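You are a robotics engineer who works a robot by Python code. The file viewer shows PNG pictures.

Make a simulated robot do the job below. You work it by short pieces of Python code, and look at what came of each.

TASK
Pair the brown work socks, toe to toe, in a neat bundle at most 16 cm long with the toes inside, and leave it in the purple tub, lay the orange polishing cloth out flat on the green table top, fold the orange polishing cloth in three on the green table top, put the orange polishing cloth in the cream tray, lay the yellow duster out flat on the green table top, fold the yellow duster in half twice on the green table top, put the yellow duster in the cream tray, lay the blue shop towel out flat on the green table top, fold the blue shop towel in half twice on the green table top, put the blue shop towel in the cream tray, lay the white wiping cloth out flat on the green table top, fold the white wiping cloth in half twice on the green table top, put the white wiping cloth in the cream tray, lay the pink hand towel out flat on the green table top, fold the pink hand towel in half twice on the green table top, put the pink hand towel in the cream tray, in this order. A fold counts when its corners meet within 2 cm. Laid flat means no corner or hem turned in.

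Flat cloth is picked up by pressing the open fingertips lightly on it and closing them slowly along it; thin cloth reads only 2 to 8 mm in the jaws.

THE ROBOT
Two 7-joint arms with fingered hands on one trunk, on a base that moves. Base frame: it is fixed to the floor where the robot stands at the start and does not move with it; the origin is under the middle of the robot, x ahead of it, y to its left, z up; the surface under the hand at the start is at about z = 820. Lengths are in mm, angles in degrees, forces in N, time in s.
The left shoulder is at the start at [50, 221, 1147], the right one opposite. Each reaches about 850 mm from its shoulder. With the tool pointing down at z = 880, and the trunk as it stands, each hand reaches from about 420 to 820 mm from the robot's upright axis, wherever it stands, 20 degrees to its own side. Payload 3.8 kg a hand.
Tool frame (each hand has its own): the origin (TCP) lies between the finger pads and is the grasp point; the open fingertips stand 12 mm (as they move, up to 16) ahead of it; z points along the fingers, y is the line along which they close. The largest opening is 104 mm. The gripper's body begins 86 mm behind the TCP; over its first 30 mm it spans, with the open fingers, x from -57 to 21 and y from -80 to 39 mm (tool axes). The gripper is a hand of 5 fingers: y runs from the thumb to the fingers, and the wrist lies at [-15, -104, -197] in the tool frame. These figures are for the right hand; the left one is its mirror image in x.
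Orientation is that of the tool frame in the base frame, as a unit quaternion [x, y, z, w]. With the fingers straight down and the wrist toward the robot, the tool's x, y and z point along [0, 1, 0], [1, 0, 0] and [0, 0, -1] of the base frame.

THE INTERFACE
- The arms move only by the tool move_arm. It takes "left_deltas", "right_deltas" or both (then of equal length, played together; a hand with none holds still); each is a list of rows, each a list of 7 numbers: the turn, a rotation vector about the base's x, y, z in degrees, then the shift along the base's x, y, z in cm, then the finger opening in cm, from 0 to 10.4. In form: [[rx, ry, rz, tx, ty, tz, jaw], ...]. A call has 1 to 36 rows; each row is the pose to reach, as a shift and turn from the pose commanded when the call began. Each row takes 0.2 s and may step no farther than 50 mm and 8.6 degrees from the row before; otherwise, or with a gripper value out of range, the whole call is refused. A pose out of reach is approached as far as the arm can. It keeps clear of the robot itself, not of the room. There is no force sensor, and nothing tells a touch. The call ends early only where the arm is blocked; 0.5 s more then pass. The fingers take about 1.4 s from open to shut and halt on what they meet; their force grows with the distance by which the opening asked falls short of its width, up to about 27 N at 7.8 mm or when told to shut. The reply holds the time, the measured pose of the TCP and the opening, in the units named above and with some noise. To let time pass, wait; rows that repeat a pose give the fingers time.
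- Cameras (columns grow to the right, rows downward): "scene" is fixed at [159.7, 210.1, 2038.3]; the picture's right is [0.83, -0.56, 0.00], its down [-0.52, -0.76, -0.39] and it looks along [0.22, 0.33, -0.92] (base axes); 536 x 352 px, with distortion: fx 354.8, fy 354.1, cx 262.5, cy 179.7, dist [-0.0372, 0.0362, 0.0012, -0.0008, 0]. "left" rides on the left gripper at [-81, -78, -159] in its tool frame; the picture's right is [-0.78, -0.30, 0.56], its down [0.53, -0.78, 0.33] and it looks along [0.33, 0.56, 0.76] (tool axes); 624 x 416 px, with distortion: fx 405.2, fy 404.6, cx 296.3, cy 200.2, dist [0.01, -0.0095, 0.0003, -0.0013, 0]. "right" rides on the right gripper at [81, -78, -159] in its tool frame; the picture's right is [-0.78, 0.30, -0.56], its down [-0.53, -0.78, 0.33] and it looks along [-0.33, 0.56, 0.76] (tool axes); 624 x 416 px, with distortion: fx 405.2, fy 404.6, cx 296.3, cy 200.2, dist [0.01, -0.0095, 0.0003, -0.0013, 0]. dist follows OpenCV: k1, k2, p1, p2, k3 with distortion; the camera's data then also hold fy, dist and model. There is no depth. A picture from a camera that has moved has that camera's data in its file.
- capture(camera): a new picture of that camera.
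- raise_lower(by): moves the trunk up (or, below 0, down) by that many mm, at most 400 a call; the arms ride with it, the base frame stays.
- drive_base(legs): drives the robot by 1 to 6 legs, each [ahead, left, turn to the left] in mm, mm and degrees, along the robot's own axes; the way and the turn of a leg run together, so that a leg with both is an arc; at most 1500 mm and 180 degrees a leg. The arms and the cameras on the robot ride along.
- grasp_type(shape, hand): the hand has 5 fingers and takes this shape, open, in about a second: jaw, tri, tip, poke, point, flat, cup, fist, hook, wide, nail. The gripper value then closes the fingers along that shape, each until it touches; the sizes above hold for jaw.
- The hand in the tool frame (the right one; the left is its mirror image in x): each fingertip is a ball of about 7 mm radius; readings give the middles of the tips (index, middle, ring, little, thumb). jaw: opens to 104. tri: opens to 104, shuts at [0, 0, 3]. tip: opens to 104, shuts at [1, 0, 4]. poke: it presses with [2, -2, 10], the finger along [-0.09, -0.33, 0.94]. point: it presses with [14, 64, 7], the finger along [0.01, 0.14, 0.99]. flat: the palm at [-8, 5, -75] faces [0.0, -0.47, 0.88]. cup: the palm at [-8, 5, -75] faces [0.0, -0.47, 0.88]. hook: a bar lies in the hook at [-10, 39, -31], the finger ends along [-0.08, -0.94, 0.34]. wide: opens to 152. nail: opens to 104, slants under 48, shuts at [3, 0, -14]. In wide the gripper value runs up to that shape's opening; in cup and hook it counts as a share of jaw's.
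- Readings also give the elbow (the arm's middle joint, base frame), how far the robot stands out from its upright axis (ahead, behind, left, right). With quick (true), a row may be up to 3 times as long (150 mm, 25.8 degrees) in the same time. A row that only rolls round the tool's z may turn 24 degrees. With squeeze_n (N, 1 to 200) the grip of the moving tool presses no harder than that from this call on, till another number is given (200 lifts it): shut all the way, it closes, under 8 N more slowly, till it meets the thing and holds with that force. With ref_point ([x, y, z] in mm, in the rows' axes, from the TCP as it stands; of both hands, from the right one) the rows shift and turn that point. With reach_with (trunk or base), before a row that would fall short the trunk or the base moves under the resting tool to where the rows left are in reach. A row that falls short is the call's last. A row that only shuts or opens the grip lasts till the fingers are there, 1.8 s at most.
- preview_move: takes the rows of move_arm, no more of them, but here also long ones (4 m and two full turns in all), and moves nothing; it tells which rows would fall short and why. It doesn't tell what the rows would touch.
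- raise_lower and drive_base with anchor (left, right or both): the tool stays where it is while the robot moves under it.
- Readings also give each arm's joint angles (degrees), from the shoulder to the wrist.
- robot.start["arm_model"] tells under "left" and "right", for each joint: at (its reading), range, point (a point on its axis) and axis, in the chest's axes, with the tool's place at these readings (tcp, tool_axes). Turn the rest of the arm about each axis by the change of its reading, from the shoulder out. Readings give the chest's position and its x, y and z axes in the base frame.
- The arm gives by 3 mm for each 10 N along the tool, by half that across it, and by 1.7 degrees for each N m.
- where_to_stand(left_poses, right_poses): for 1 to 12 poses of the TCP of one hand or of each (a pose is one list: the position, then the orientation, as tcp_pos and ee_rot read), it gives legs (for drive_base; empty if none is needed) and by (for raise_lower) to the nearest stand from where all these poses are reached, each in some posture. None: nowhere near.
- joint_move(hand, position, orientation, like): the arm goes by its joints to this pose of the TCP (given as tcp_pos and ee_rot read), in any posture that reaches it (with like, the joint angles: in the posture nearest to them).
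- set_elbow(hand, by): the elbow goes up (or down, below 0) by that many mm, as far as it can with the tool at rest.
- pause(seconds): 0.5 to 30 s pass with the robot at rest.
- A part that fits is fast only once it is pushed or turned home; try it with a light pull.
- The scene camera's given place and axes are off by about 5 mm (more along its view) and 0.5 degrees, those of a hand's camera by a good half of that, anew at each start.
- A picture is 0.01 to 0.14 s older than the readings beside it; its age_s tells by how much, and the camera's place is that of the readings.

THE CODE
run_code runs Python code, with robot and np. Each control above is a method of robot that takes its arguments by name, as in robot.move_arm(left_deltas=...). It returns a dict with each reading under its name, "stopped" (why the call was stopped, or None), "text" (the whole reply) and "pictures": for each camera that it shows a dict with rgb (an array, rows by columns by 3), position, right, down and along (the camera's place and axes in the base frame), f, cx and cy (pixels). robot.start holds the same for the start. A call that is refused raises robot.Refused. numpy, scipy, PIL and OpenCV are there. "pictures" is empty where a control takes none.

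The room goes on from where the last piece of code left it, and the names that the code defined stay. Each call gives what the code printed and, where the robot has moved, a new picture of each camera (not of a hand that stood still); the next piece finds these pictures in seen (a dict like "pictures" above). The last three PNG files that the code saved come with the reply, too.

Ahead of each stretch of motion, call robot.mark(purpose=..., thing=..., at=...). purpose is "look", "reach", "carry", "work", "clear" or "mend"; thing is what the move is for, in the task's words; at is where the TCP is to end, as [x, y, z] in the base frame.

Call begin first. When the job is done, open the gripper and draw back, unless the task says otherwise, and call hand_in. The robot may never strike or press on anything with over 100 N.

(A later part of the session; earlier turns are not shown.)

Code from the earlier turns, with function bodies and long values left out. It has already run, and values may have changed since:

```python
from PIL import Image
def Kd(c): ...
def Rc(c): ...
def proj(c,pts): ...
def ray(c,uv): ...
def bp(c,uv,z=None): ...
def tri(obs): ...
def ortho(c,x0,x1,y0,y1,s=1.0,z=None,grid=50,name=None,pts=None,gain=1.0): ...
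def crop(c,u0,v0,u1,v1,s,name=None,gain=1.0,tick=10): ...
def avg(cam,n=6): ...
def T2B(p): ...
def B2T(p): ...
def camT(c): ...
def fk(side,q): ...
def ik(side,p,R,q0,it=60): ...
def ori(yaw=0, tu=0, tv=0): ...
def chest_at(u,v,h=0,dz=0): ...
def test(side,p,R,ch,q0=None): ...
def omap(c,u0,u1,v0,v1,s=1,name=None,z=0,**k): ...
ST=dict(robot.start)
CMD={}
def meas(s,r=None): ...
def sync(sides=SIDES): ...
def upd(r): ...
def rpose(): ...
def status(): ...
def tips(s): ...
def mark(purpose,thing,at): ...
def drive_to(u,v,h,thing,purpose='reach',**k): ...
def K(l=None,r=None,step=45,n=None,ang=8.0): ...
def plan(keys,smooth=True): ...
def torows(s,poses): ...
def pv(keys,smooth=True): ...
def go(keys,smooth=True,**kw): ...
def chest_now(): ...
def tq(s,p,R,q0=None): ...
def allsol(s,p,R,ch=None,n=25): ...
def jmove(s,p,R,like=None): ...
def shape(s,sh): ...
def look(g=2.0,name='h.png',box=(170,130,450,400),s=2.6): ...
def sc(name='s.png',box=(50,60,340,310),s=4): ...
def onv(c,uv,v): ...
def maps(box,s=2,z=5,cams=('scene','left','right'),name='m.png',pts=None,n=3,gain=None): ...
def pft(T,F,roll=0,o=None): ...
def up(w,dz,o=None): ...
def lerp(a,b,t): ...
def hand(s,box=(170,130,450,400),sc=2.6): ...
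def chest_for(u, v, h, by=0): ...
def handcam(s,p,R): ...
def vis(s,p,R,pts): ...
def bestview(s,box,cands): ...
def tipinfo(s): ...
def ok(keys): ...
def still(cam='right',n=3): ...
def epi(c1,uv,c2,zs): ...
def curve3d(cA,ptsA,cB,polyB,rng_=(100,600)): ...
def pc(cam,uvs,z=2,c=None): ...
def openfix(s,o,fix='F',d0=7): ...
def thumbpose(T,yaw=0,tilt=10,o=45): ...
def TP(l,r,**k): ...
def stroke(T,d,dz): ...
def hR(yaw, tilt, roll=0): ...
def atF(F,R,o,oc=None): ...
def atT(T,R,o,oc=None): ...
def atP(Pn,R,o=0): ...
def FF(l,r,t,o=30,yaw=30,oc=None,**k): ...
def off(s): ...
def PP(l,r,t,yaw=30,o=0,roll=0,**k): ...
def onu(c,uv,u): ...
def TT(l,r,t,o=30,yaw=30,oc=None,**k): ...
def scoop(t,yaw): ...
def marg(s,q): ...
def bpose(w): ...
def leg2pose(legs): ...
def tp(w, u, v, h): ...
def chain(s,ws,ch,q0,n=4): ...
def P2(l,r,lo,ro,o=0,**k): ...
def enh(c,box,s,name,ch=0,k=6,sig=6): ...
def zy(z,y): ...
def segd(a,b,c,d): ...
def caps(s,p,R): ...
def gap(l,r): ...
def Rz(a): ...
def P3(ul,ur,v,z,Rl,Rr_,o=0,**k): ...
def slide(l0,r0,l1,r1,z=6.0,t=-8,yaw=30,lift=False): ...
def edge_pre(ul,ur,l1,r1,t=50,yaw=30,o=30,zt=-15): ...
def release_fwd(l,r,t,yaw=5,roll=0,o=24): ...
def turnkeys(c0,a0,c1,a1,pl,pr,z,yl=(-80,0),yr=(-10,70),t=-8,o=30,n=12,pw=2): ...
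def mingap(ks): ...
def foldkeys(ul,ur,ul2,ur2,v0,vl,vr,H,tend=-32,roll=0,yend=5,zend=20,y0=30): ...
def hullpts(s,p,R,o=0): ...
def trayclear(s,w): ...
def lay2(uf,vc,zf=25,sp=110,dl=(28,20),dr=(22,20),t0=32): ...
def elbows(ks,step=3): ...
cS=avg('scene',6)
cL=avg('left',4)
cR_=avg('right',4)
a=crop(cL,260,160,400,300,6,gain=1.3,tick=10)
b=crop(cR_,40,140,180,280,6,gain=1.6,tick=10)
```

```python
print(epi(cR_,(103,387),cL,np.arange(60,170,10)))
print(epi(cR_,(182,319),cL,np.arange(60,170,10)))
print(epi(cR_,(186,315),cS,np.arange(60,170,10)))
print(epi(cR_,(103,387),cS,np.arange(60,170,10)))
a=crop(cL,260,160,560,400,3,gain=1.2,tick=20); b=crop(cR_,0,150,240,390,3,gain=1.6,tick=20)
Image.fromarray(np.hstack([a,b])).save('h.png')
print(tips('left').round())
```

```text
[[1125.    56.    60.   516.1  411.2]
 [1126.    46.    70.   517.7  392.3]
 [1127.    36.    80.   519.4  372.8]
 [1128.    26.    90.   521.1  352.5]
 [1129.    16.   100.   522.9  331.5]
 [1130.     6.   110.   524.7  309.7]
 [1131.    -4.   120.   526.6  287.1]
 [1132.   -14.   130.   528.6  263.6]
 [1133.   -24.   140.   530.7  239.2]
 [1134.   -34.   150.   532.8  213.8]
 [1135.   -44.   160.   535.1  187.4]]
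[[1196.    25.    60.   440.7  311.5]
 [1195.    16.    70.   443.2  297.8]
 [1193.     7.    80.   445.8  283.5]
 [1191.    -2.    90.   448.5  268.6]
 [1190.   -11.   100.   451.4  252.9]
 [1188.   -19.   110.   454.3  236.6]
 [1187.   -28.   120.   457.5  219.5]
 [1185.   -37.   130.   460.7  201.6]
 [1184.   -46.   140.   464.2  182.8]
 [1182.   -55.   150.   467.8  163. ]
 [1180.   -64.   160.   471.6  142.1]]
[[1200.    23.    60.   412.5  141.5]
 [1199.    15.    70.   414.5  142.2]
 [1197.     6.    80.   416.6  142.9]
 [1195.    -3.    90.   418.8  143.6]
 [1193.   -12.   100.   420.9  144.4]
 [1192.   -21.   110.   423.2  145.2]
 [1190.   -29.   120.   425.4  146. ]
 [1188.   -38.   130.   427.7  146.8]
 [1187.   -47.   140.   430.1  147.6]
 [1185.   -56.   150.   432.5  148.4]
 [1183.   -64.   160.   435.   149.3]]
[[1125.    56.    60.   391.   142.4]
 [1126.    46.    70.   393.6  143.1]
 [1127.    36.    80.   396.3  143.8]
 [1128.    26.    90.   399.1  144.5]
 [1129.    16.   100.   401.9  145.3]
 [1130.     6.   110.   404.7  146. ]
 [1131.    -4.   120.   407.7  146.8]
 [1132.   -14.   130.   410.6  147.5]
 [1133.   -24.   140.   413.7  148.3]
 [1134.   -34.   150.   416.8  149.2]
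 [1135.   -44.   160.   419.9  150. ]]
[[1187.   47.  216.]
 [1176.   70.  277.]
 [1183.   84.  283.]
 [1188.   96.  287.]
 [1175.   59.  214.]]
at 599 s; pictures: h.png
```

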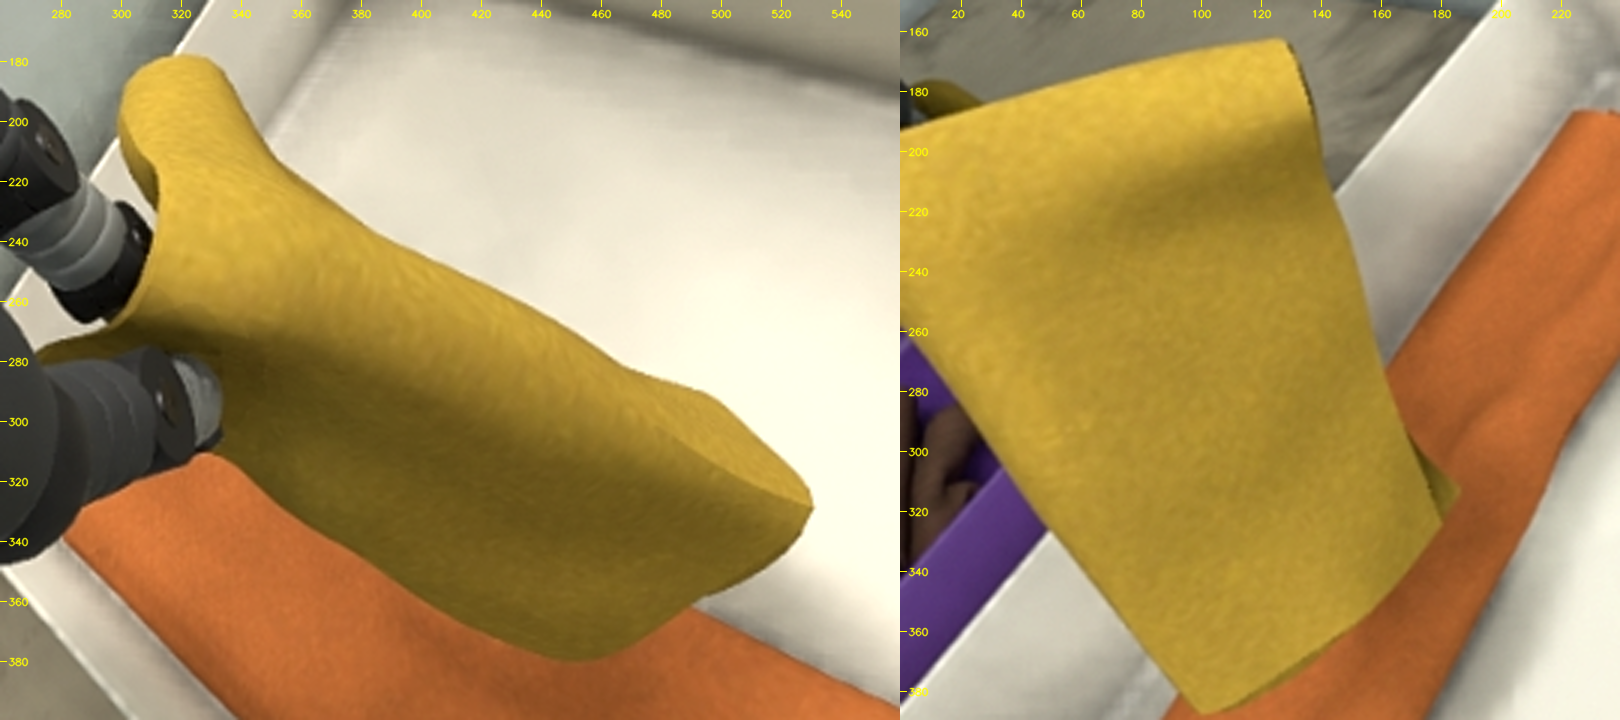

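```python
print(epi(cL,(455,379),cS,np.arange(60,170,10)))
print(epi(cR_,(10,177),cS,np.arange(170,230,8)))
Q=np.array([1231,21,188.])
L0=CMD['left']
for yaw in (-50,-40,-30,-20):
  for t in (0,15,30):
    for roll in (0,-20,20):
        R=hR(yaw,t,roll); w=atP(Q,R,36)
        r=tq('right',w[0],w[1])
        print(yaw,t,roll,R[:,2].round(2),gap(L0,w)[0],r[0],r[1],r[2],r[3][2])
```

```text
[[1164.    60.    60.   398.9  137.4]
 [1160.    60.    70.   399.   136.5]
 [1156.    60.    80.   399.1  135.7]
 [1152.    59.    90.   399.3  134.7]
 [1148.    59.   100.   399.4  133.8]
 [1144.    59.   110.   399.5  132.9]
 [1141.    59.   120.   399.6  132. ]
 [1137.    58.   130.   399.7  131. ]
 [1133.    58.   140.   399.9  130. ]
 [1129.    58.   150.   400.   129. ]
 [1125.    57.   160.   400.1  128. ]]
[[1228.   193.   170.   402.8   87.4]
 [1224.   173.   178.   406.    90.4]
 [1220.   153.   186.   409.3   93.5]
 [1217.   133.   194.   412.6   96.6]
 [1213.   113.   202.   416.1   99.9]
 [1209.    93.   210.   419.6  103.2]
 [1206.    73.   218.   423.2  106.6]
 [1202.    53.   226.   426.9  110. ]]
-50 0 0 [ 0.  0. -1.] (-2, 'palm', 'palm') [ 95. -13. -80.  30.  70. -59.  16.] 38.8 1.6 354.0
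-50 0 -20 [-0.22  0.26 -0.94] (26, 'palm', 'palm') [102. -22. -63.   3.  98. -54. -23.] 75.4 18.7 396.0
-50 0 20 [ 0.22 -0.26 -0.94] (-34, 'palm', 'palm') [ 99. -22. -77.  10.  55. -53.   3.] 107.2 6.1 377.0
-50 15 0 [ 0.2   0.17 -0.97] (2, 'palm', 'palm') [ 89.  -6. -74.  46.  51. -48.  28.] 0.0 0.0 327.0
-50 15 -20 [-0.03  0.42 -0.91] (26, 'palm', 'palm') [ 85.  -4. -65.  40.  74. -43.  10.] 0.0 0.0 312.0
-50 15 20 [ 0.41 -0.11 -0.91] (-23, 'palm', 'palm') [ 91. -14. -80.  42.  34. -57.  34.] 0.0 0.0 335.0
-50 30 0 [ 0.38  0.32 -0.87] (7, 'palm', 'palm') [ 79.   3. -72.  64.  26. -40.  45.] 0.0 0.0 280.0
-50 30 -20 [ 0.14  0.56 -0.81] (29, 'palm', 'palm') [ 77.   5. -66.  57.  62. -27.  18.] 0.0 0.0 270.0
-50 30 20 [ 0.58  0.04 -0.81] (-14, 'palm', 'palm') [ 82.  -5. -79.  60.   9. -55.  52.] 0.0 0.0 292.0
-40 0 0 [ 0.  0. -1.] (-2, 'palm', 'palm') [ 92.  -1. -84.  53.  74. -58.  16.] 92.1 2.7 335.0
-40 0 -20 [-0.26  0.22 -0.94] (25, 'palm', 'palm') [ 83.  10. -76.  66.  88. -58.  16.] 150.8 6.7 297.0
-40 0 20 [ 0.26 -0.22 -0.94] (-30, 'palm', 'palm') [ 99. -22. -76.   7.  62. -52.  -8.] 106.2 5.3 376.0
-40 15 0 [ 0.17  0.2  -0.97] (3, 'palm', 'palm') [ 88.  -6. -72.  42.  64. -45.   8.] 0.0 0.0 326.0
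-40 15 -20 [-0.11  0.41 -0.91] (26, 'palm', 'palm') [ 90. -15. -54.  14.  88. -48. -23.] 0.0 0.0 343.0
-40 15 20 [ 0.42 -0.03 -0.91] (-20, 'palm', 'palm') [ 89.  -9. -78.  48.  39. -52.  24.] 0.0 0.0 328.0
-40 30 0 [ 0.32  0.38 -0.87] (10, 'palm', 'palm') [ 80.   4. -71.  61.  44. -32.  24.] 0.0 0.0 282.0
-40 30 -20 [ 0.04  0.58 -0.81] (31, 'palm', 'palm') [ 76.   0. -57.  46.  87. -34. -18.] 0.0 0.0 270.0
-40 30 20 [ 0.56  0.14 -0.81] (-9, 'palm', 'palm') [ 81.   0. -76.  64.  15. -46.  42.] 0.0 0.0 284.0
-30 0 0 [ 0.  0. -1.] (-2, 'palm', 'palm') [ 91.   3. -84.  57.  83. -58.   4.] 111.7 4.4 332.0
-30 0 -20 [-0.3   0.17 -0.94] (23, 'palm', 'palm') [104. -22. -60.   3. 104. -70. -49.] 112.7 27.0 407.0
-30 0 20 [ 0.3  -0.17 -0.94] (-28, 'palm', 'palm') [ 99. -22. -71.   3.  67. -50. -24.] 109.6 6.4 378.0
-30 15 0 [ 0.13  0.22 -0.97] (3, 'palm', 'palm') [ 89.  -8. -67.  34.  77. -46. -15.] 0.0 0.0 330.0
-30 15 -20 [-0.17  0.38 -0.91] (26, 'palm', 'palm') [101. -21. -44.   4.  99. -56. -53.] 113.4 18.9 398.0
-30 15 20 [ 0.42  0.04 -0.91] (-17, 'palm', 'palm') [ 88.  -5. -76.  50.  48. -46.  10.] 0.0 0.0 323.0
-30 30 0 [ 0.25  0.43 -0.87] (13, 'palm', 'palm') [ 79.   3. -67.  55.  70. -30.  -8.] 0.0 0.0 282.0
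-30 30 -20 [-0.06  0.58 -0.81] (32, 'palm', 'palm') [ 82. -10. -42.  21.  97. -48. -48.] 0.0 0.0 306.0
-30 30 20 [ 0.53  0.24 -0.81] (-5, 'palm', 'palm') [ 80.   4. -74.  65.  26. -36.  28.] 0.0 0.0 280.0
-20 0 0 [ 0.  0. -1.] (-4, 'palm', 'palm') [ 82.  15. -82.  83.  81. -59.   4.] 225.0 9.4 289.0
-20 0 -20 [-0.32  0.12 -0.94] (20, 'palm', 'palm') [ 169.  -22.  -58.    3.   75. -100. -122.] 687.4 131.0 611.0
-20 0 20 [ 0.32 -0.12 -0.94] (-26, 'palm', 'palm') [ 97. -22. -72.   8.  74. -52. -32.] 54.1 4.2 370.0
-20 15 0 [ 0.09  0.24 -0.97] (3, 'palm', 'palm') [ 91. -16. -57.  17.  86. -51. -41.] 5.5 0.1 346.0
-20 15 -20 [-0.24  0.35 -0.91] (24, 'palm', 'palm') [ 169.  -22.  -36.    3.   95. -114. -171.] 688.3 177.8 616.0
-20 15 20 [ 0.4   0.11 -0.91] (-16, 'palm', 'palm') [ 87.  -3. -74.  49.  60. -42.  -9.] 0.0 0.0 320.0
-20 30 0 [ 0.17  0.47 -0.87] (14, 'palm', 'palm') [ 78.  -2. -57.  43.  89. -38. -39.] 0.0 0.0 283.0
-20 30 -20 [-0.16  0.56 -0.81] (32, 'palm', 'palm') [ 169.  -22.   -6.    3.  118. -114. -171.] 840.4 171.8 623.0
-20 30 20 [ 0.48  0.32 -0.81] (-2, 'palm', 'palm') [ 80.   5. -73.  63.  46. -28.   5.] 0.0 0.0 282.0
at 599 s; pictures: none, as the robot has not moved
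```

```python
cs=camT(cS)
for uv,z in [((421,111),218),((425,113),216),((431,113.5),210),((437,115),202),((440,118),195),((437,121),186),((428,120),198)]:
    p=bp(cs,[uv],z)[0]; print(uv,p.round(),proj(camT(cL),p).round(),proj(camT(cR_),p).round())
# calibration check: left fingertips / right fingertips seen by the other cameras
print('right tips in left cam',proj(camT(cL),tips('right')[[0,4]]).round(1))
print('right tips in scene',proj(cs,tips('right')[[0,4]]).round(1))
print('left tips in scene',proj(cs,tips('left')[[0,4]]).round(1))
crop(cL,380,0,540,90,6,'l.png',gain=1.2,tick=10);
```

```text
(421, 111) [1188.   61.  218.] [[290. 281.]] [[ -4. 201.]]
(425, 113) [1197.   50.  216.] [[295. 256.]] [[ 20. 195.]]
(431, 113.5) [1219.   41.  210.] [[287. 233.]] [[ 61. 177.]]
(437, 115) [1241.   30.  202.] [[285. 212.]] [[103. 163.]]
(440, 118) [1248.   18.  195.] [[296. 198.]] [[129. 165.]]
(437, 121) [1239.   16.  186.] [[315. 206.]] [[130. 185.]]
(428, 120) [1204.   29.  198.] [[329. 232.]] [[ 68. 211.]]
right tips in left cam [[427.   55. ]
 [492.2  44.5]]
right tips in scene [[459.3 153.2]
 [450.4 160.3]]
left tips in scene [[423.  114.7]
 [417.9 113.7]]
at 599 s; pictures: l.png
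```

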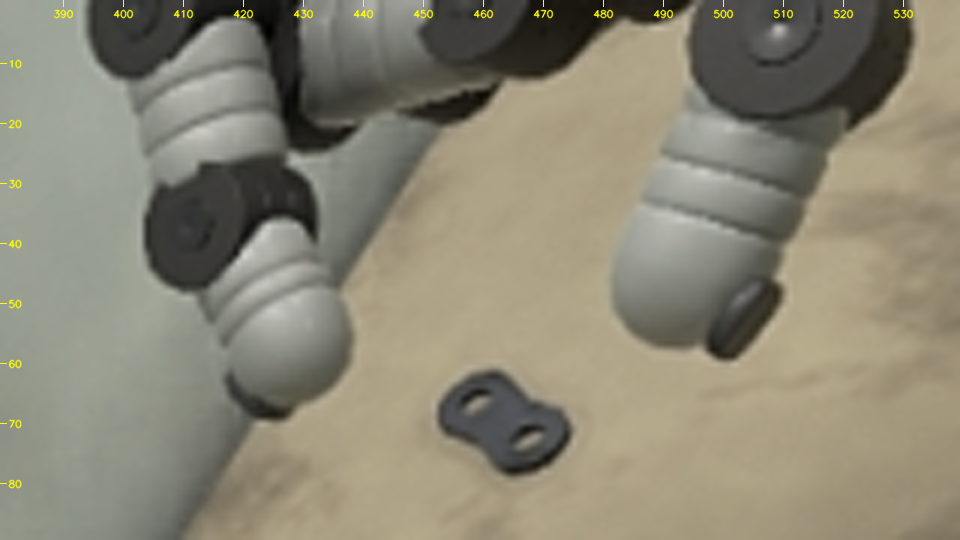

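```python
Q=np.array([1227,16,192.]); R=hR(-45,24,-20); d=np.array([.76,-.65,0])
ks=[K(r=atP(Q+55*d+[0,-12,8],R,46),step=35),K(r=atP(Q+22*d+[0,0,4],R,46),step=18),K(r=atP(Q,R,46),step=12)]
o=plan(ks); print(len(o['right']),min(gap(CMD['left'],w)[0] for w in o['right']),elbows(ks),ok(ks))
for w in o['right'][-8:]: print((w[0]+w[1]@[0,30,4]).round(),(w[0]+w[1]@[0,-30,3]).round())
```

```text
12 (29, 'palm', 'palm') {'right': [227, 262, 290, 288, 285]} True
[1289.  -40.  207.] [1242.  -71.  188.]
[1290.  -26.  210.] [1246.  -61.  189.]
[1288.  -12.  212.] [1249.  -51.  188.]
[1284.   -0.  211.] [1245.  -39.  187.]
[1273.   12.  209.] [1235.  -28.  186.]
[1263.   21.  208.] [1224.  -18.  184.]
[1255.   29.  206.] [1216.  -10.  182.]
[1246.   36.  204.] [1208.   -4.  180.]
at 599 s; pictures: scene
```

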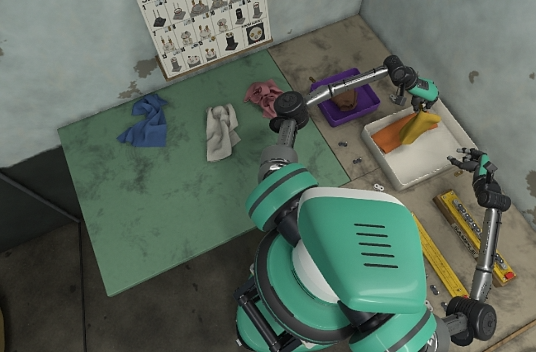

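```python
Q=np.array([1227,16,190.]); R=hR(-46,20,-20)
ks=[K(r=atP(Q+55*d+[0,-12,8],R,46),step=35),K(r=atP(Q+22*d+[0,0,4],R,46),step=18),K(r=atP(Q,R,46),step=12)]
mark('mend','yellow duster',Q); go(ks); look(g=1.5,box=(200,130,440,370),s=3.2); tipinfo('right')
```

```text
right open 44.8 err [ 0.3 -0.5 -0.4] tool [[-0.1, 29.8, 3.7], [-0.8, -30.8, 3.2]] F,T [[1247.5, 35.0, 199.4], [1207.0, -5.2, 179.1]]
at 602 s; pictures: scene, right, h.png
```

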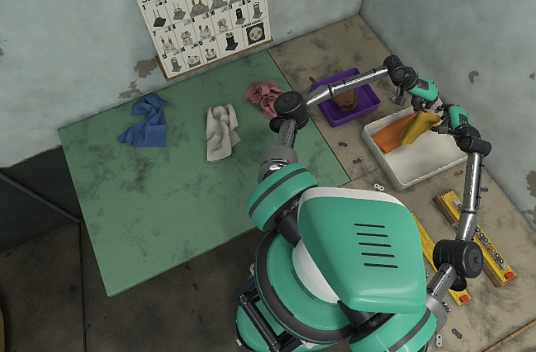

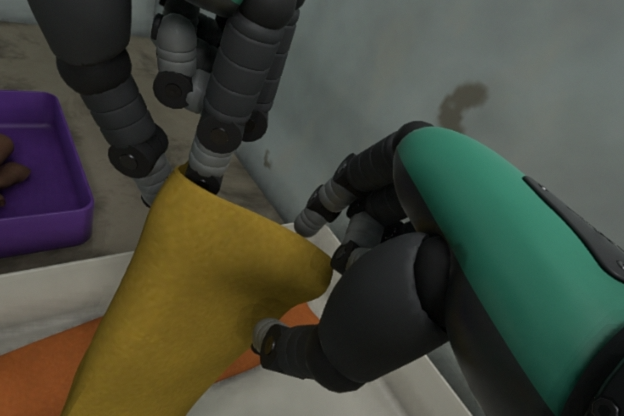

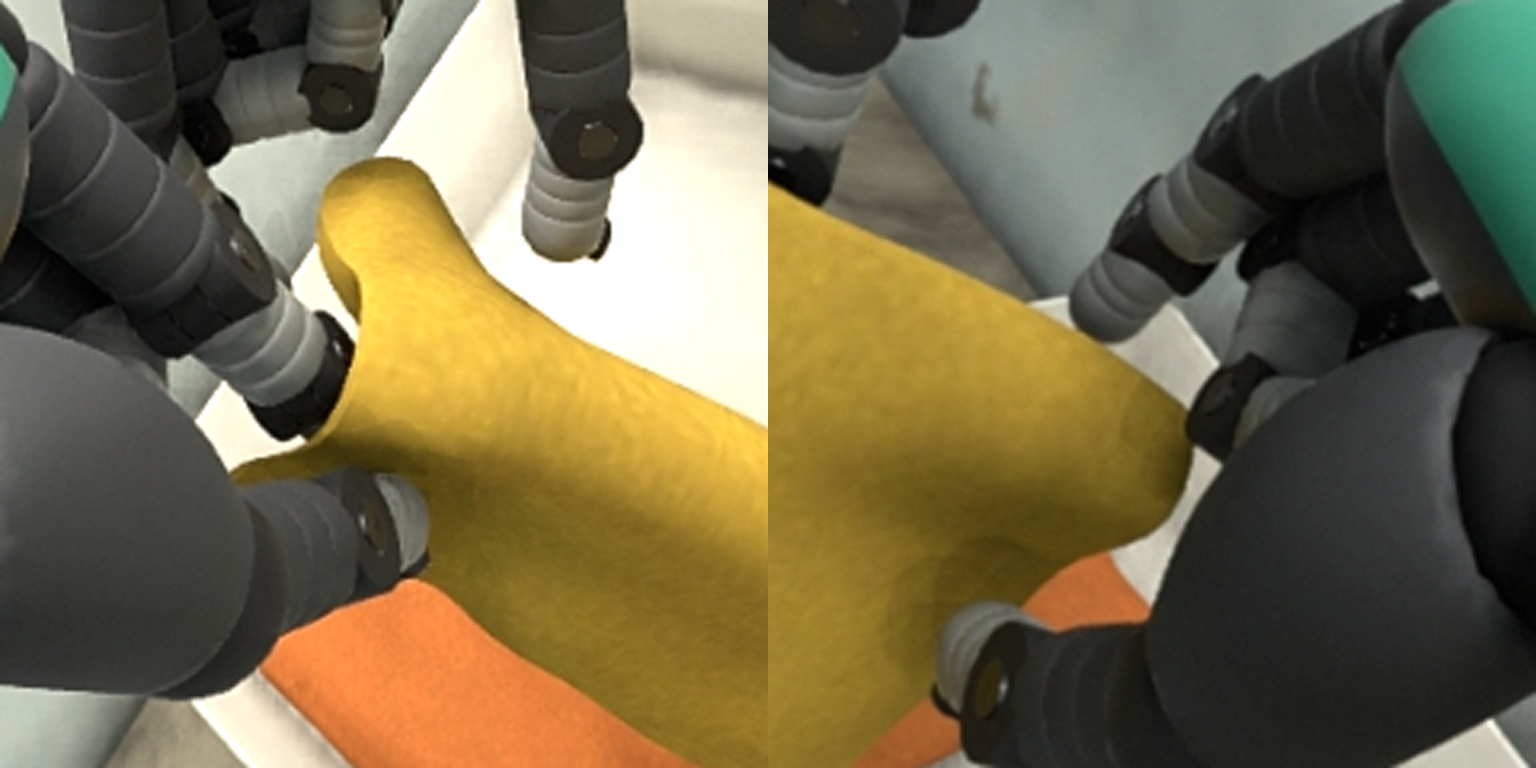

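```python
go([K(r=atP(Q,R,0),n=1)],squeeze_n=8); look(g=1.5,box=(160,110,480,410),s=2.6); tipinfo('right'); tipinfo('left')
```

```text
right open 0.2 err [ 0.7 -0.4 -0. ] tool [[2.5, 3.3, 4.5], [0.2, -13.7, 3.6]] F,T [[1228.0, 19.8, 191.0], [1218.3, 6.9, 185.2]]
left open 0.0 err [-0.6 -1.2  1.1] tool [[-3.9, 5.7, 5.0], [-0.9, -10.4, 3.4]] F,T [[1187.0, 47.2, 215.7], [1175.5, 58.9, 213.9]]
at 605 s; pictures: scene, right, h.png
```

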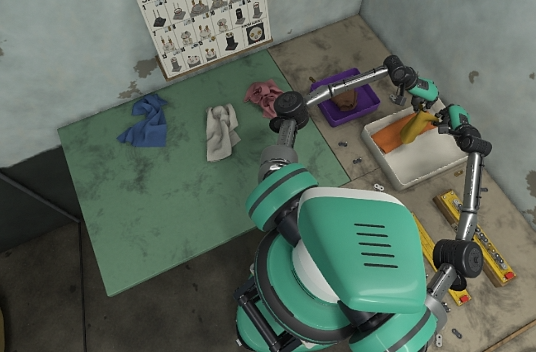

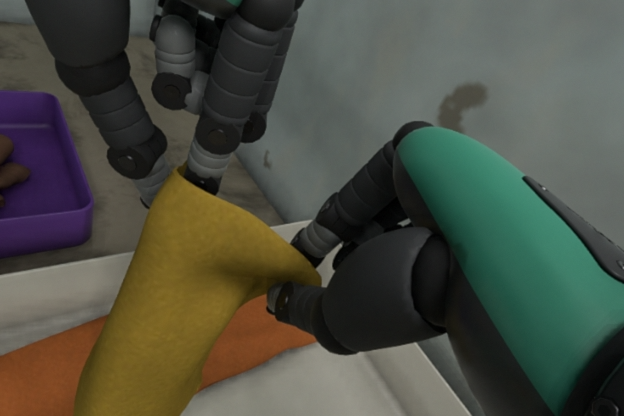

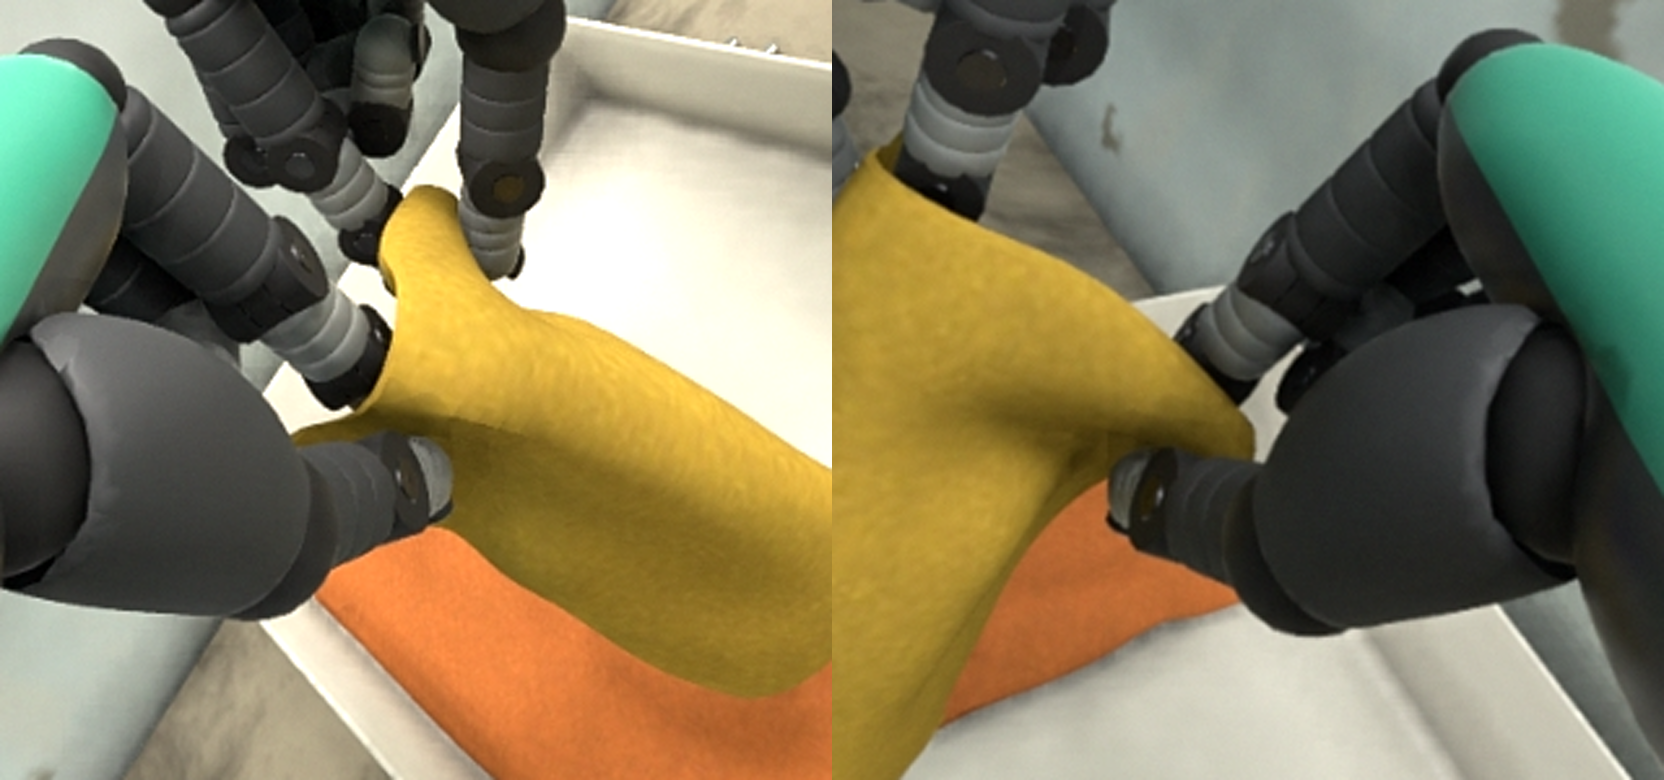

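```python
def lay3(uf,vl,vr,zf=24,yl=-122,yr=-62,t0=30,t1=20,rl=8,rr=-12,z0=160):
    f=lambda u,z,t:(atP((u,vl,z),hR(yl,t,rl)),atP((u,vr,z),hR(yr,t,rr)))
    return [f(uf+112,z0,t0),f(uf+55,78,(t0+t1)/2+1),f(uf,zf,t1)]
for by in (25,-20,-65):
  ch=chest_for(591,-260,-79.6,by)
  for uf in (1160,1190,1220):
    W=lay3(uf,35,-45)
    print(by,uf,[ (test('left',*l[:2],ch,ST['left_joint angles'])[1],test('right',*r[:2],ch,ST['right_joint angles'])[1]) for l,r in W],[gap(l,r)[0][0] for l,r in W],[(trayclear('left',l)[0],trayclear('right',r)[0]) for l,r in W], test('right',*W[-1][1][:2],ch,ST['right_joint angles'])[3],test('left',*W[-1][0][:2],ch,ST['left_joint angles'])[3])
print(chest_now()[0],chest_for(591,-260,-79.6,25)[0])
```

```text
25 1160 [(np.float64(0.0), np.float64(0.0)), (np.float64(0.0), np.float64(0.0)), (np.float64(0.0), np.float64(0.0))] [60, 60, 58] [(102, 97), (65, 33), (24, 0)] [ 906. -472.  174.] [714. 180. 194.]
25 1190 [(np.float64(0.0), np.float64(0.0)), (np.float64(0.0), np.float64(0.0)), (np.float64(0.0), np.float64(0.0))] [60, 60, 58] [(72, 72), (65, 33), (27, 0)] [ 914. -461.  185.] [744. 160. 192.]
25 1220 [(np.float64(919.9), np.float64(0.0)), (np.float64(0.0), np.float64(0.0)), (np.float64(0.0), np.float64(0.0))] [60, 60, 58] [(42, 42), (65, 33), (27, 0)] [ 921. -446.  197.] [775. 135. 197.]
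-20 1160 [(np.float64(0.0), np.float64(0.0)), (np.float64(0.0), np.float64(0.0)), (np.float64(0.0), np.float64(0.0))] [60, 60, 58] [(102, 97), (65, 33), (24, 0)] [ 931. -481.  146.] [716. 202. 169.]
-20 1190 [(np.float64(0.0), np.float64(0.0)), (np.float64(0.0), np.float64(0.0)), (np.float64(0.0), np.float64(0.0))] [60, 60, 58] [(72, 72), (65, 33), (27, 0)] [ 937. -472.  155.] [744. 184. 164.]
-20 1220 [(np.float64(0.5), np.float64(0.0)), (np.float64(0.0), np.float64(0.0)), (np.float64(0.0), np.float64(0.0))] [60, 60, 58] [(42, 42), (65, 33), (27, 0)] [ 943. -460.  165.] [773. 163. 164.]
-65 1160 [(np.float64(0.0), np.float64(0.0)), (np.float64(0.0), np.float64(0.0)), (np.float64(0.0), np.float64(0.0))] [60, 60, 58] [(102, 97), (65, 33), (24, 0)] [ 956. -486.  121.] [720. 219. 143.]
-65 1190 [(np.float64(0.0), np.float64(0.0)), (np.float64(0.0), np.float64(0.0)), (np.float64(0.0), np.float64(0.0))] [60, 60, 58] [(72, 72), (65, 33), (27, 0)] [ 961. -479.  129.] [748. 202. 136.]
-65 1220 [(np.float64(0.0), np.float64(0.0)), (np.float64(0.0), np.float64(0.0)), (np.float64(0.0), np.float64(0.0))] [60, 60, 58] [(42, 42), (65, 33), (27, 0)] [ 965. -470.  137.] [776. 183. 135.]
[ 588.76582649 -258.81161404  360.8       ] [ 594.35643764 -259.38397842  357.        ]
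at 605 s; pictures: none, as the robot has not moved
```

```python
for yr,rr in [(-72,0),(-68,0),(-72,-5)]:
    W=lay3(1190,28,-48,yl=-120,yr=yr,rr=rr)
    print([gap(l,r)[0][0] for l,r in W],[(trayclear('left',l)[0],trayclear('right',r)[0]) for l,r in W])
W=lay3(1190,28,-48,yl=-120,yr=-70,rr=0,z0=185)
ks=[K(l=W[0][0],r=W[0][1],step=22,ang=6)]
print(mingap(ks),elbows(ks),ok(ks))
o=plan(ks); print([round(np.linalg.norm(a[0]-b[0])) for a,b in zip(o['left'],o['right'])])
```

```text
[24, 18, 8] [(74, 86), (68, 44), (32, 8)]
[36, 29, 18] [(74, 84), (68, 42), (32, 10)]
[39, 32, 21] [(74, 84), (68, 41), (32, 5)]
((29, 'palm', 'palm'), 0) {'left': [290, 269, 273, 270], 'right': [294, 298, 292, 290]} True
[63, 62, 63, 66, 69, 73, 78]
at 605 s; pictures: scene
```

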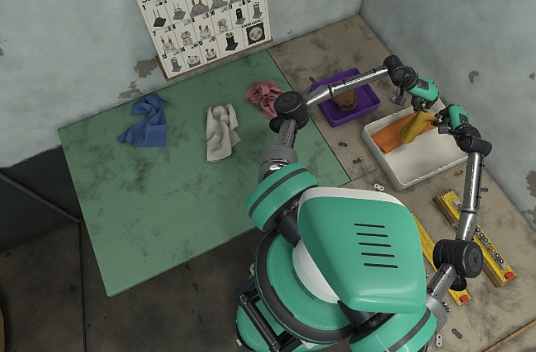

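```python
W=lay3(1190,30,-48,yl=-120,yr=-68,rr=0,z0=185)
ks=[K(l=W[0][0],r=W[0][1],step=22,ang=6)]
mark('mend','yellow duster',W[0][1][0]); go(ks); still('left',4); look(g=1.5,box=(100,100,560,416),s=1.9); sc('s.png',(380,60,500,170),8); tipinfo('right'); tipinfo('left')
```

```text
[None, None, None, None] [510, 203210, 10406]
right open 0.1 err [1.6 0.5 0.7] tool [[1.9, 2.8, 4.0], [-1.5, -12.7, 3.7]] F,T [[1305.4, -44.7, 186.6], [1294.1, -53.0, 179.0]]
left open 0.0 err [ 1.5 -0.4  0.5] tool [[-3.9, 5.7, 5.0], [0.4, -9.2, 3.6]] F,T [[1306.2, 23.4, 187.4], [1296.9, 33.8, 180.6]]
at 608 s; pictures: scene, right, left, h.png, s.png
```

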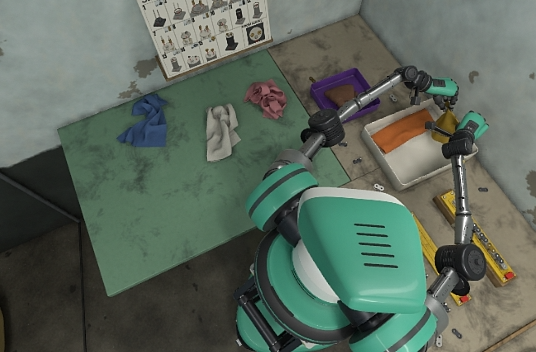

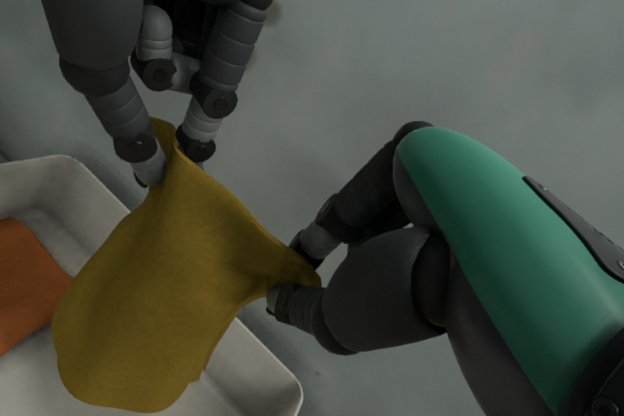

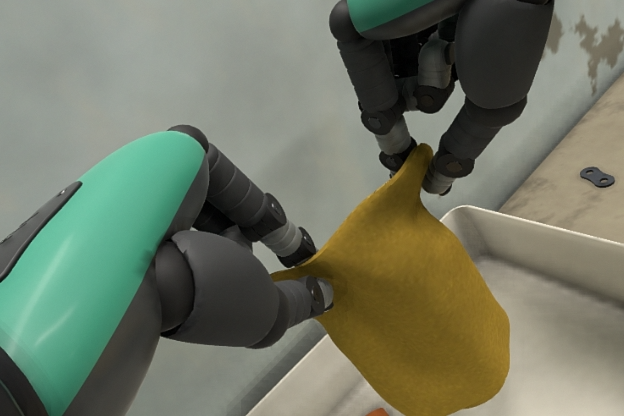

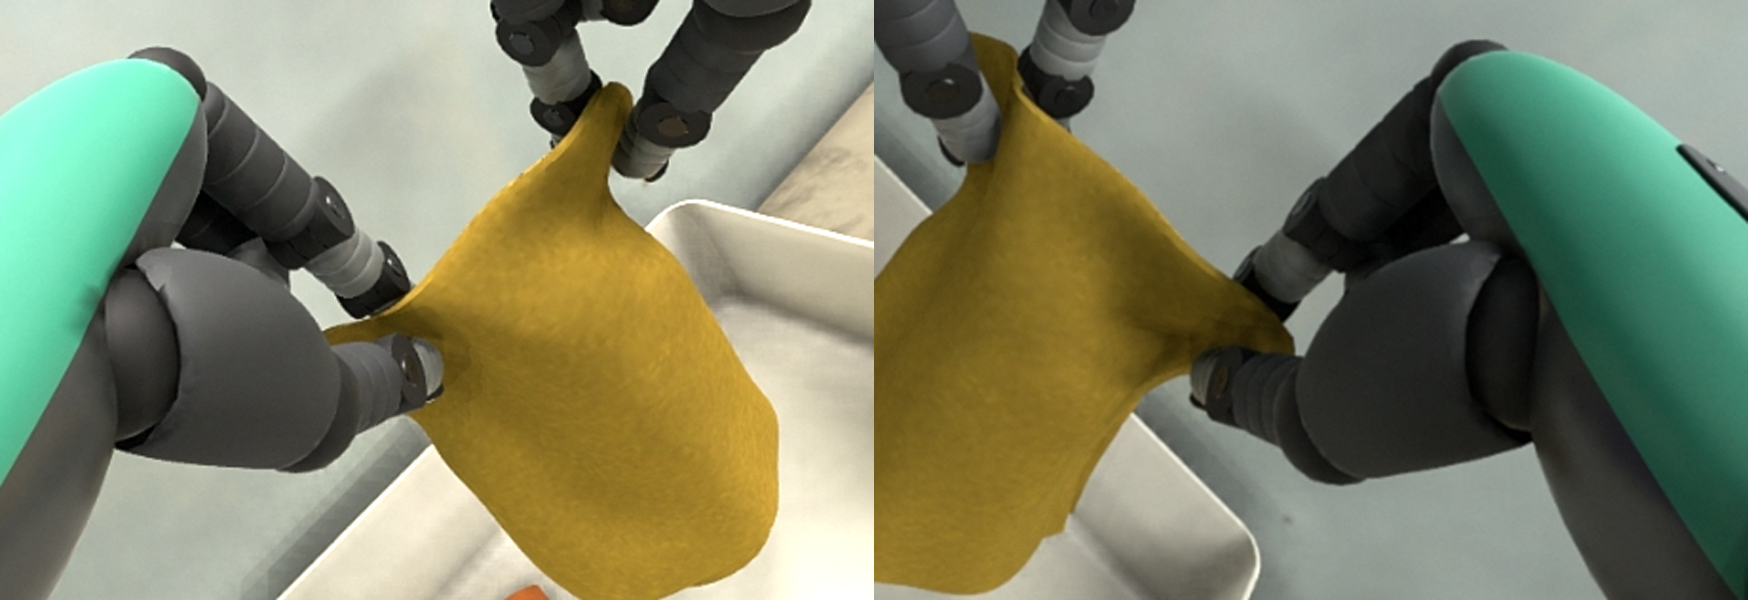

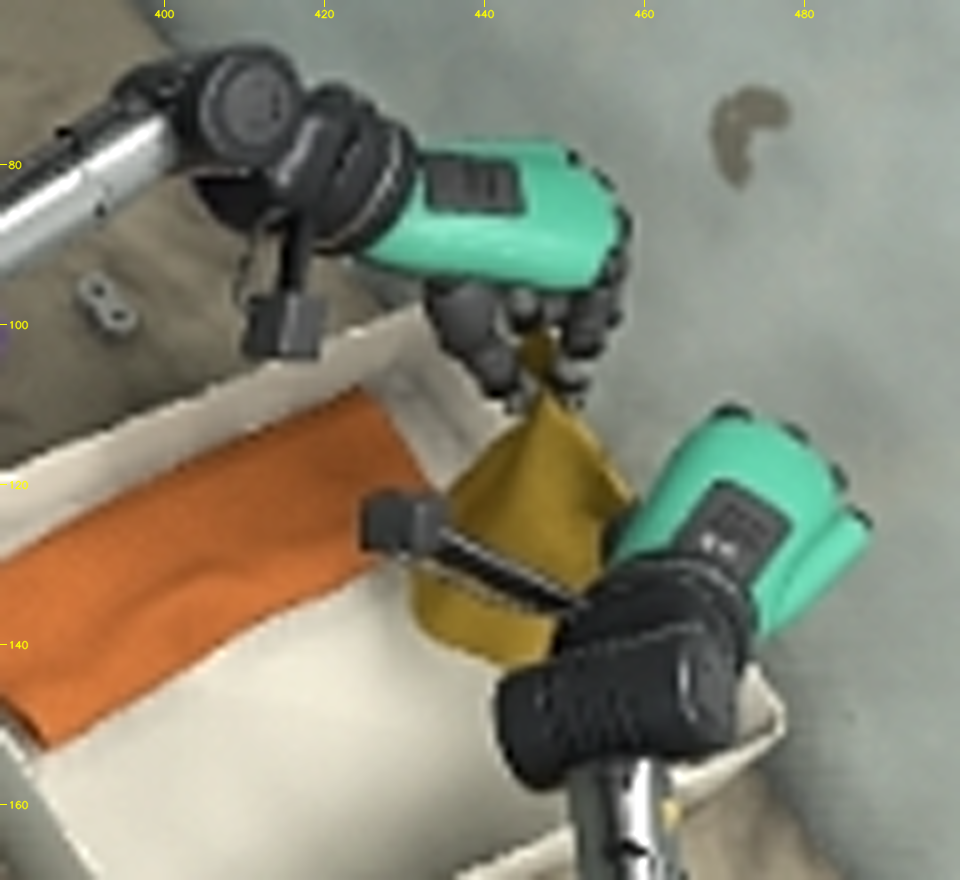

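```python
cS=avg('scene',6); cL=avg('left',4); cR_=avg('right',4)
a=crop(cL,300,236,540,416,3.5,gain=1.4,tick=20); b=crop(cR_,20,236,260,416,3.5,gain=2.4,tick=20)
Image.fromarray(np.hstack([a,b])).save('h.png')
for uv in [(60,370),(78,402),(110,407),(150,411),(185,388),(201,379)]:
    print(uv); e=epi(cR_,uv,cL,np.arange(40,120,10)); e2=epi(cR_,uv,cS,np.arange(40,120,10)); print(np.c_[e,e2[:,3:]])
```

```text
(60, 370)
[[1290.     8.    40.   465.3  411.2  431.9  138.2]
 [1284.     6.    50.   469.4  407.1  431.9  137.8]
 [1277.     5.    60.   473.9  402.7  432.   137.4]
 [1271.     4.    70.   478.7  397.9  432.   137.1]
 [1265.     2.    80.   484.   392.7  432.1  136.7]
 [1258.     1.    90.   489.7  387.1  432.1  136.3]
 [1252.    -1.   100.   496.   380.8  432.1  135.9]
 [1246.    -2.   110.   503.   374.   432.2  135.5]]
(78, 402)
[[1284.   -13.    40.   494.1  390.3  434.   143.1]
 [1278.   -14.    50.   498.2  386.3  434.   142.6]
 [1272.   -14.    60.   502.6  382.   434.   142. ]
 [1266.   -15.    70.   507.3  377.3  433.9  141.5]
 [1260.   -16.    80.   512.5  372.1  433.9  140.9]
 [1254.   -16.    90.   518.1  366.6  433.9  140.4]
 [1247.   -17.   100.   524.3  360.4  433.8  139.8]
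 [1241.   -17.   110.   531.1  353.7  433.8  139.2]]
(110, 407)
[[1295.   -28.    40.   494.1  362.6  438.7  145.2]
 [1288.   -28.    50.   497.9  358.8  438.5  144.6]
 [1282.   -28.    60.   502.1  354.8  438.3  144. ]
 [1275.   -28.    70.   506.6  350.4  438.1  143.4]
 [1269.   -28.    80.   511.5  345.7  437.9  142.7]
 [1262.   -28.    90.   516.8  340.5  437.7  142.1]
 [1255.   -28.   100.   522.7  334.8  437.5  141.5]
 [1249.   -28.   110.   529.2  328.5  437.3  140.8]]
(150, 411)
[[1310.   -49.    40.   491.8  329.   445.2  147.9]
 [1303.   -48.    50.   495.4  325.6  444.8  147.2]
 [1296.   -47.    60.   499.3  322.   444.4  146.5]
 [1289.   -46.    70.   503.5  318.   444.   145.7]
 [1282.   -45.    80.   508.1  313.6  443.6  145. ]
 [1274.   -45.    90.   513.2  308.9  443.2  144.3]
 [1267.   -44.   100.   518.7  303.7  442.7  143.5]
 [1260.   -43.   110.   524.8  298.   442.3  142.8]]
(185, 388)
[[1340.   -58.    40.   464.7  303.   453.   146.7]
 [1332.   -56.    50.   468.   300.   452.3  146. ]
 [1323.   -55.    60.   471.6  296.7  451.6  145.4]
 [1315.   -54.    70.   475.6  293.2  450.9  144.7]
 [1306.   -53.    80.   479.8  289.3  450.3  144. ]
 [1298.   -52.    90.   484.5  285.1  449.6  143.3]
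 [1290.   -50.   100.   489.6  280.5  448.8  142.6]
 [1281.   -49.   110.   495.3  275.3  448.1  141.9]]
(201, 379)
[[1355.   -63.    40.   453.7  290.9  457.   146.3]
 [1346.   -62.    50.   456.9  288.   456.2  145.7]
 [1337.   -60.    60.   460.4  284.9  455.4  145. ]
 [1328.   -59.    70.   464.1  281.6  454.5  144.3]
 [1319.   -57.    80.   468.3  277.9  453.7  143.7]
 [1310.   -56.    90.   472.8  273.9  452.9  143. ]
 [1301.   -55.   100.   477.7  269.5  452.   142.3]
 [1292.   -53.   110.   483.2  264.7  451.1  141.6]]
at 608 s; pictures: h.png
```

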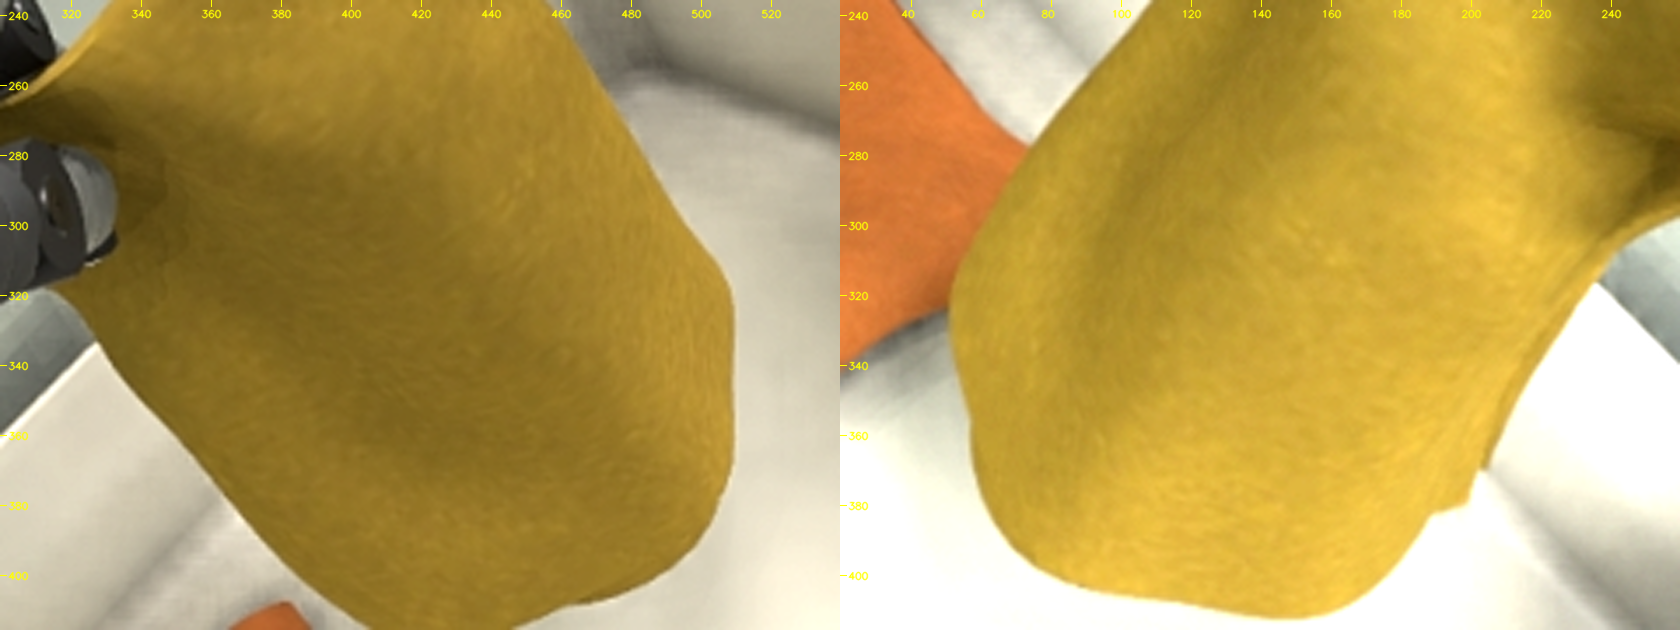

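```python
f=lambda u,z,t,vl=30,vr=-48,**k:K(l=atP((u,vl,z),hR(-120,t,8)),r=atP((u,vr,z),hR(-68,t,0)),**k)
ks=[f(1311,150,31,step=14),f(1304,127,32,step=12),f(1275,123,32,step=14),f(1230,110,31,step=16),f(1192,82,27,step=16),f(1170,50,23,vl=32,vr=-46,step=12),f(1159,27,20,vl=33,vr=-45,step=9)]
o=plan(ks); print(len(o['left']),mingap(ks),elbows(ks),[(trayclear('left',a)[0],trayclear('right',b)[0]) for a,b in zip(o['left'],o['right'])][-8:],ok(ks))
```

```text
22 ((20, 'cam', 'cam'), 21) {'left': [280, 279, 243, 198, 168, 156, 152, 150, 150], 'right': [280, 266, 252, 234, 212, 196, 187, 181, 181]} [(69, 44), (63, 39), (56, 34), (48, 30), (41, 24), (35, 18), (29, 15), (23, 13)] True
at 608 s; pictures: scene
```

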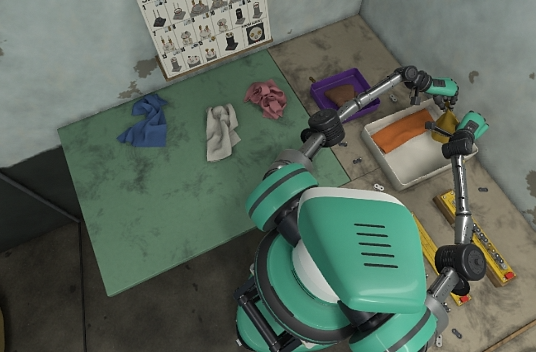

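```python
mark('mend','yellow duster',(1159,-45,27)); go(ks[:5]); look(g=1.2,box=(60,60,560,416),s=1.7); sc('s.png',(360,70,480,180),8); tipinfo('right'); tipinfo('left')
```

```text
right open 0.1 err [ 1.2 -0.5 -0.1] tool [[1.9, 2.8, 4.0], [-1.5, -12.7, 3.7]] F,T [[1195.1, -45.7, 82.6], [1183.4, -54.1, 75.8]]
left open 0.0 err [0.6 2.1 0.9] tool [[-3.9, 5.7, 5.0], [0.4, -9.2, 3.6]] F,T [[1195.4, 25.8, 84.6], [1185.8, 36.5, 78.5]]
at 611 s; pictures: scene, right, left, h.png, s.png
```

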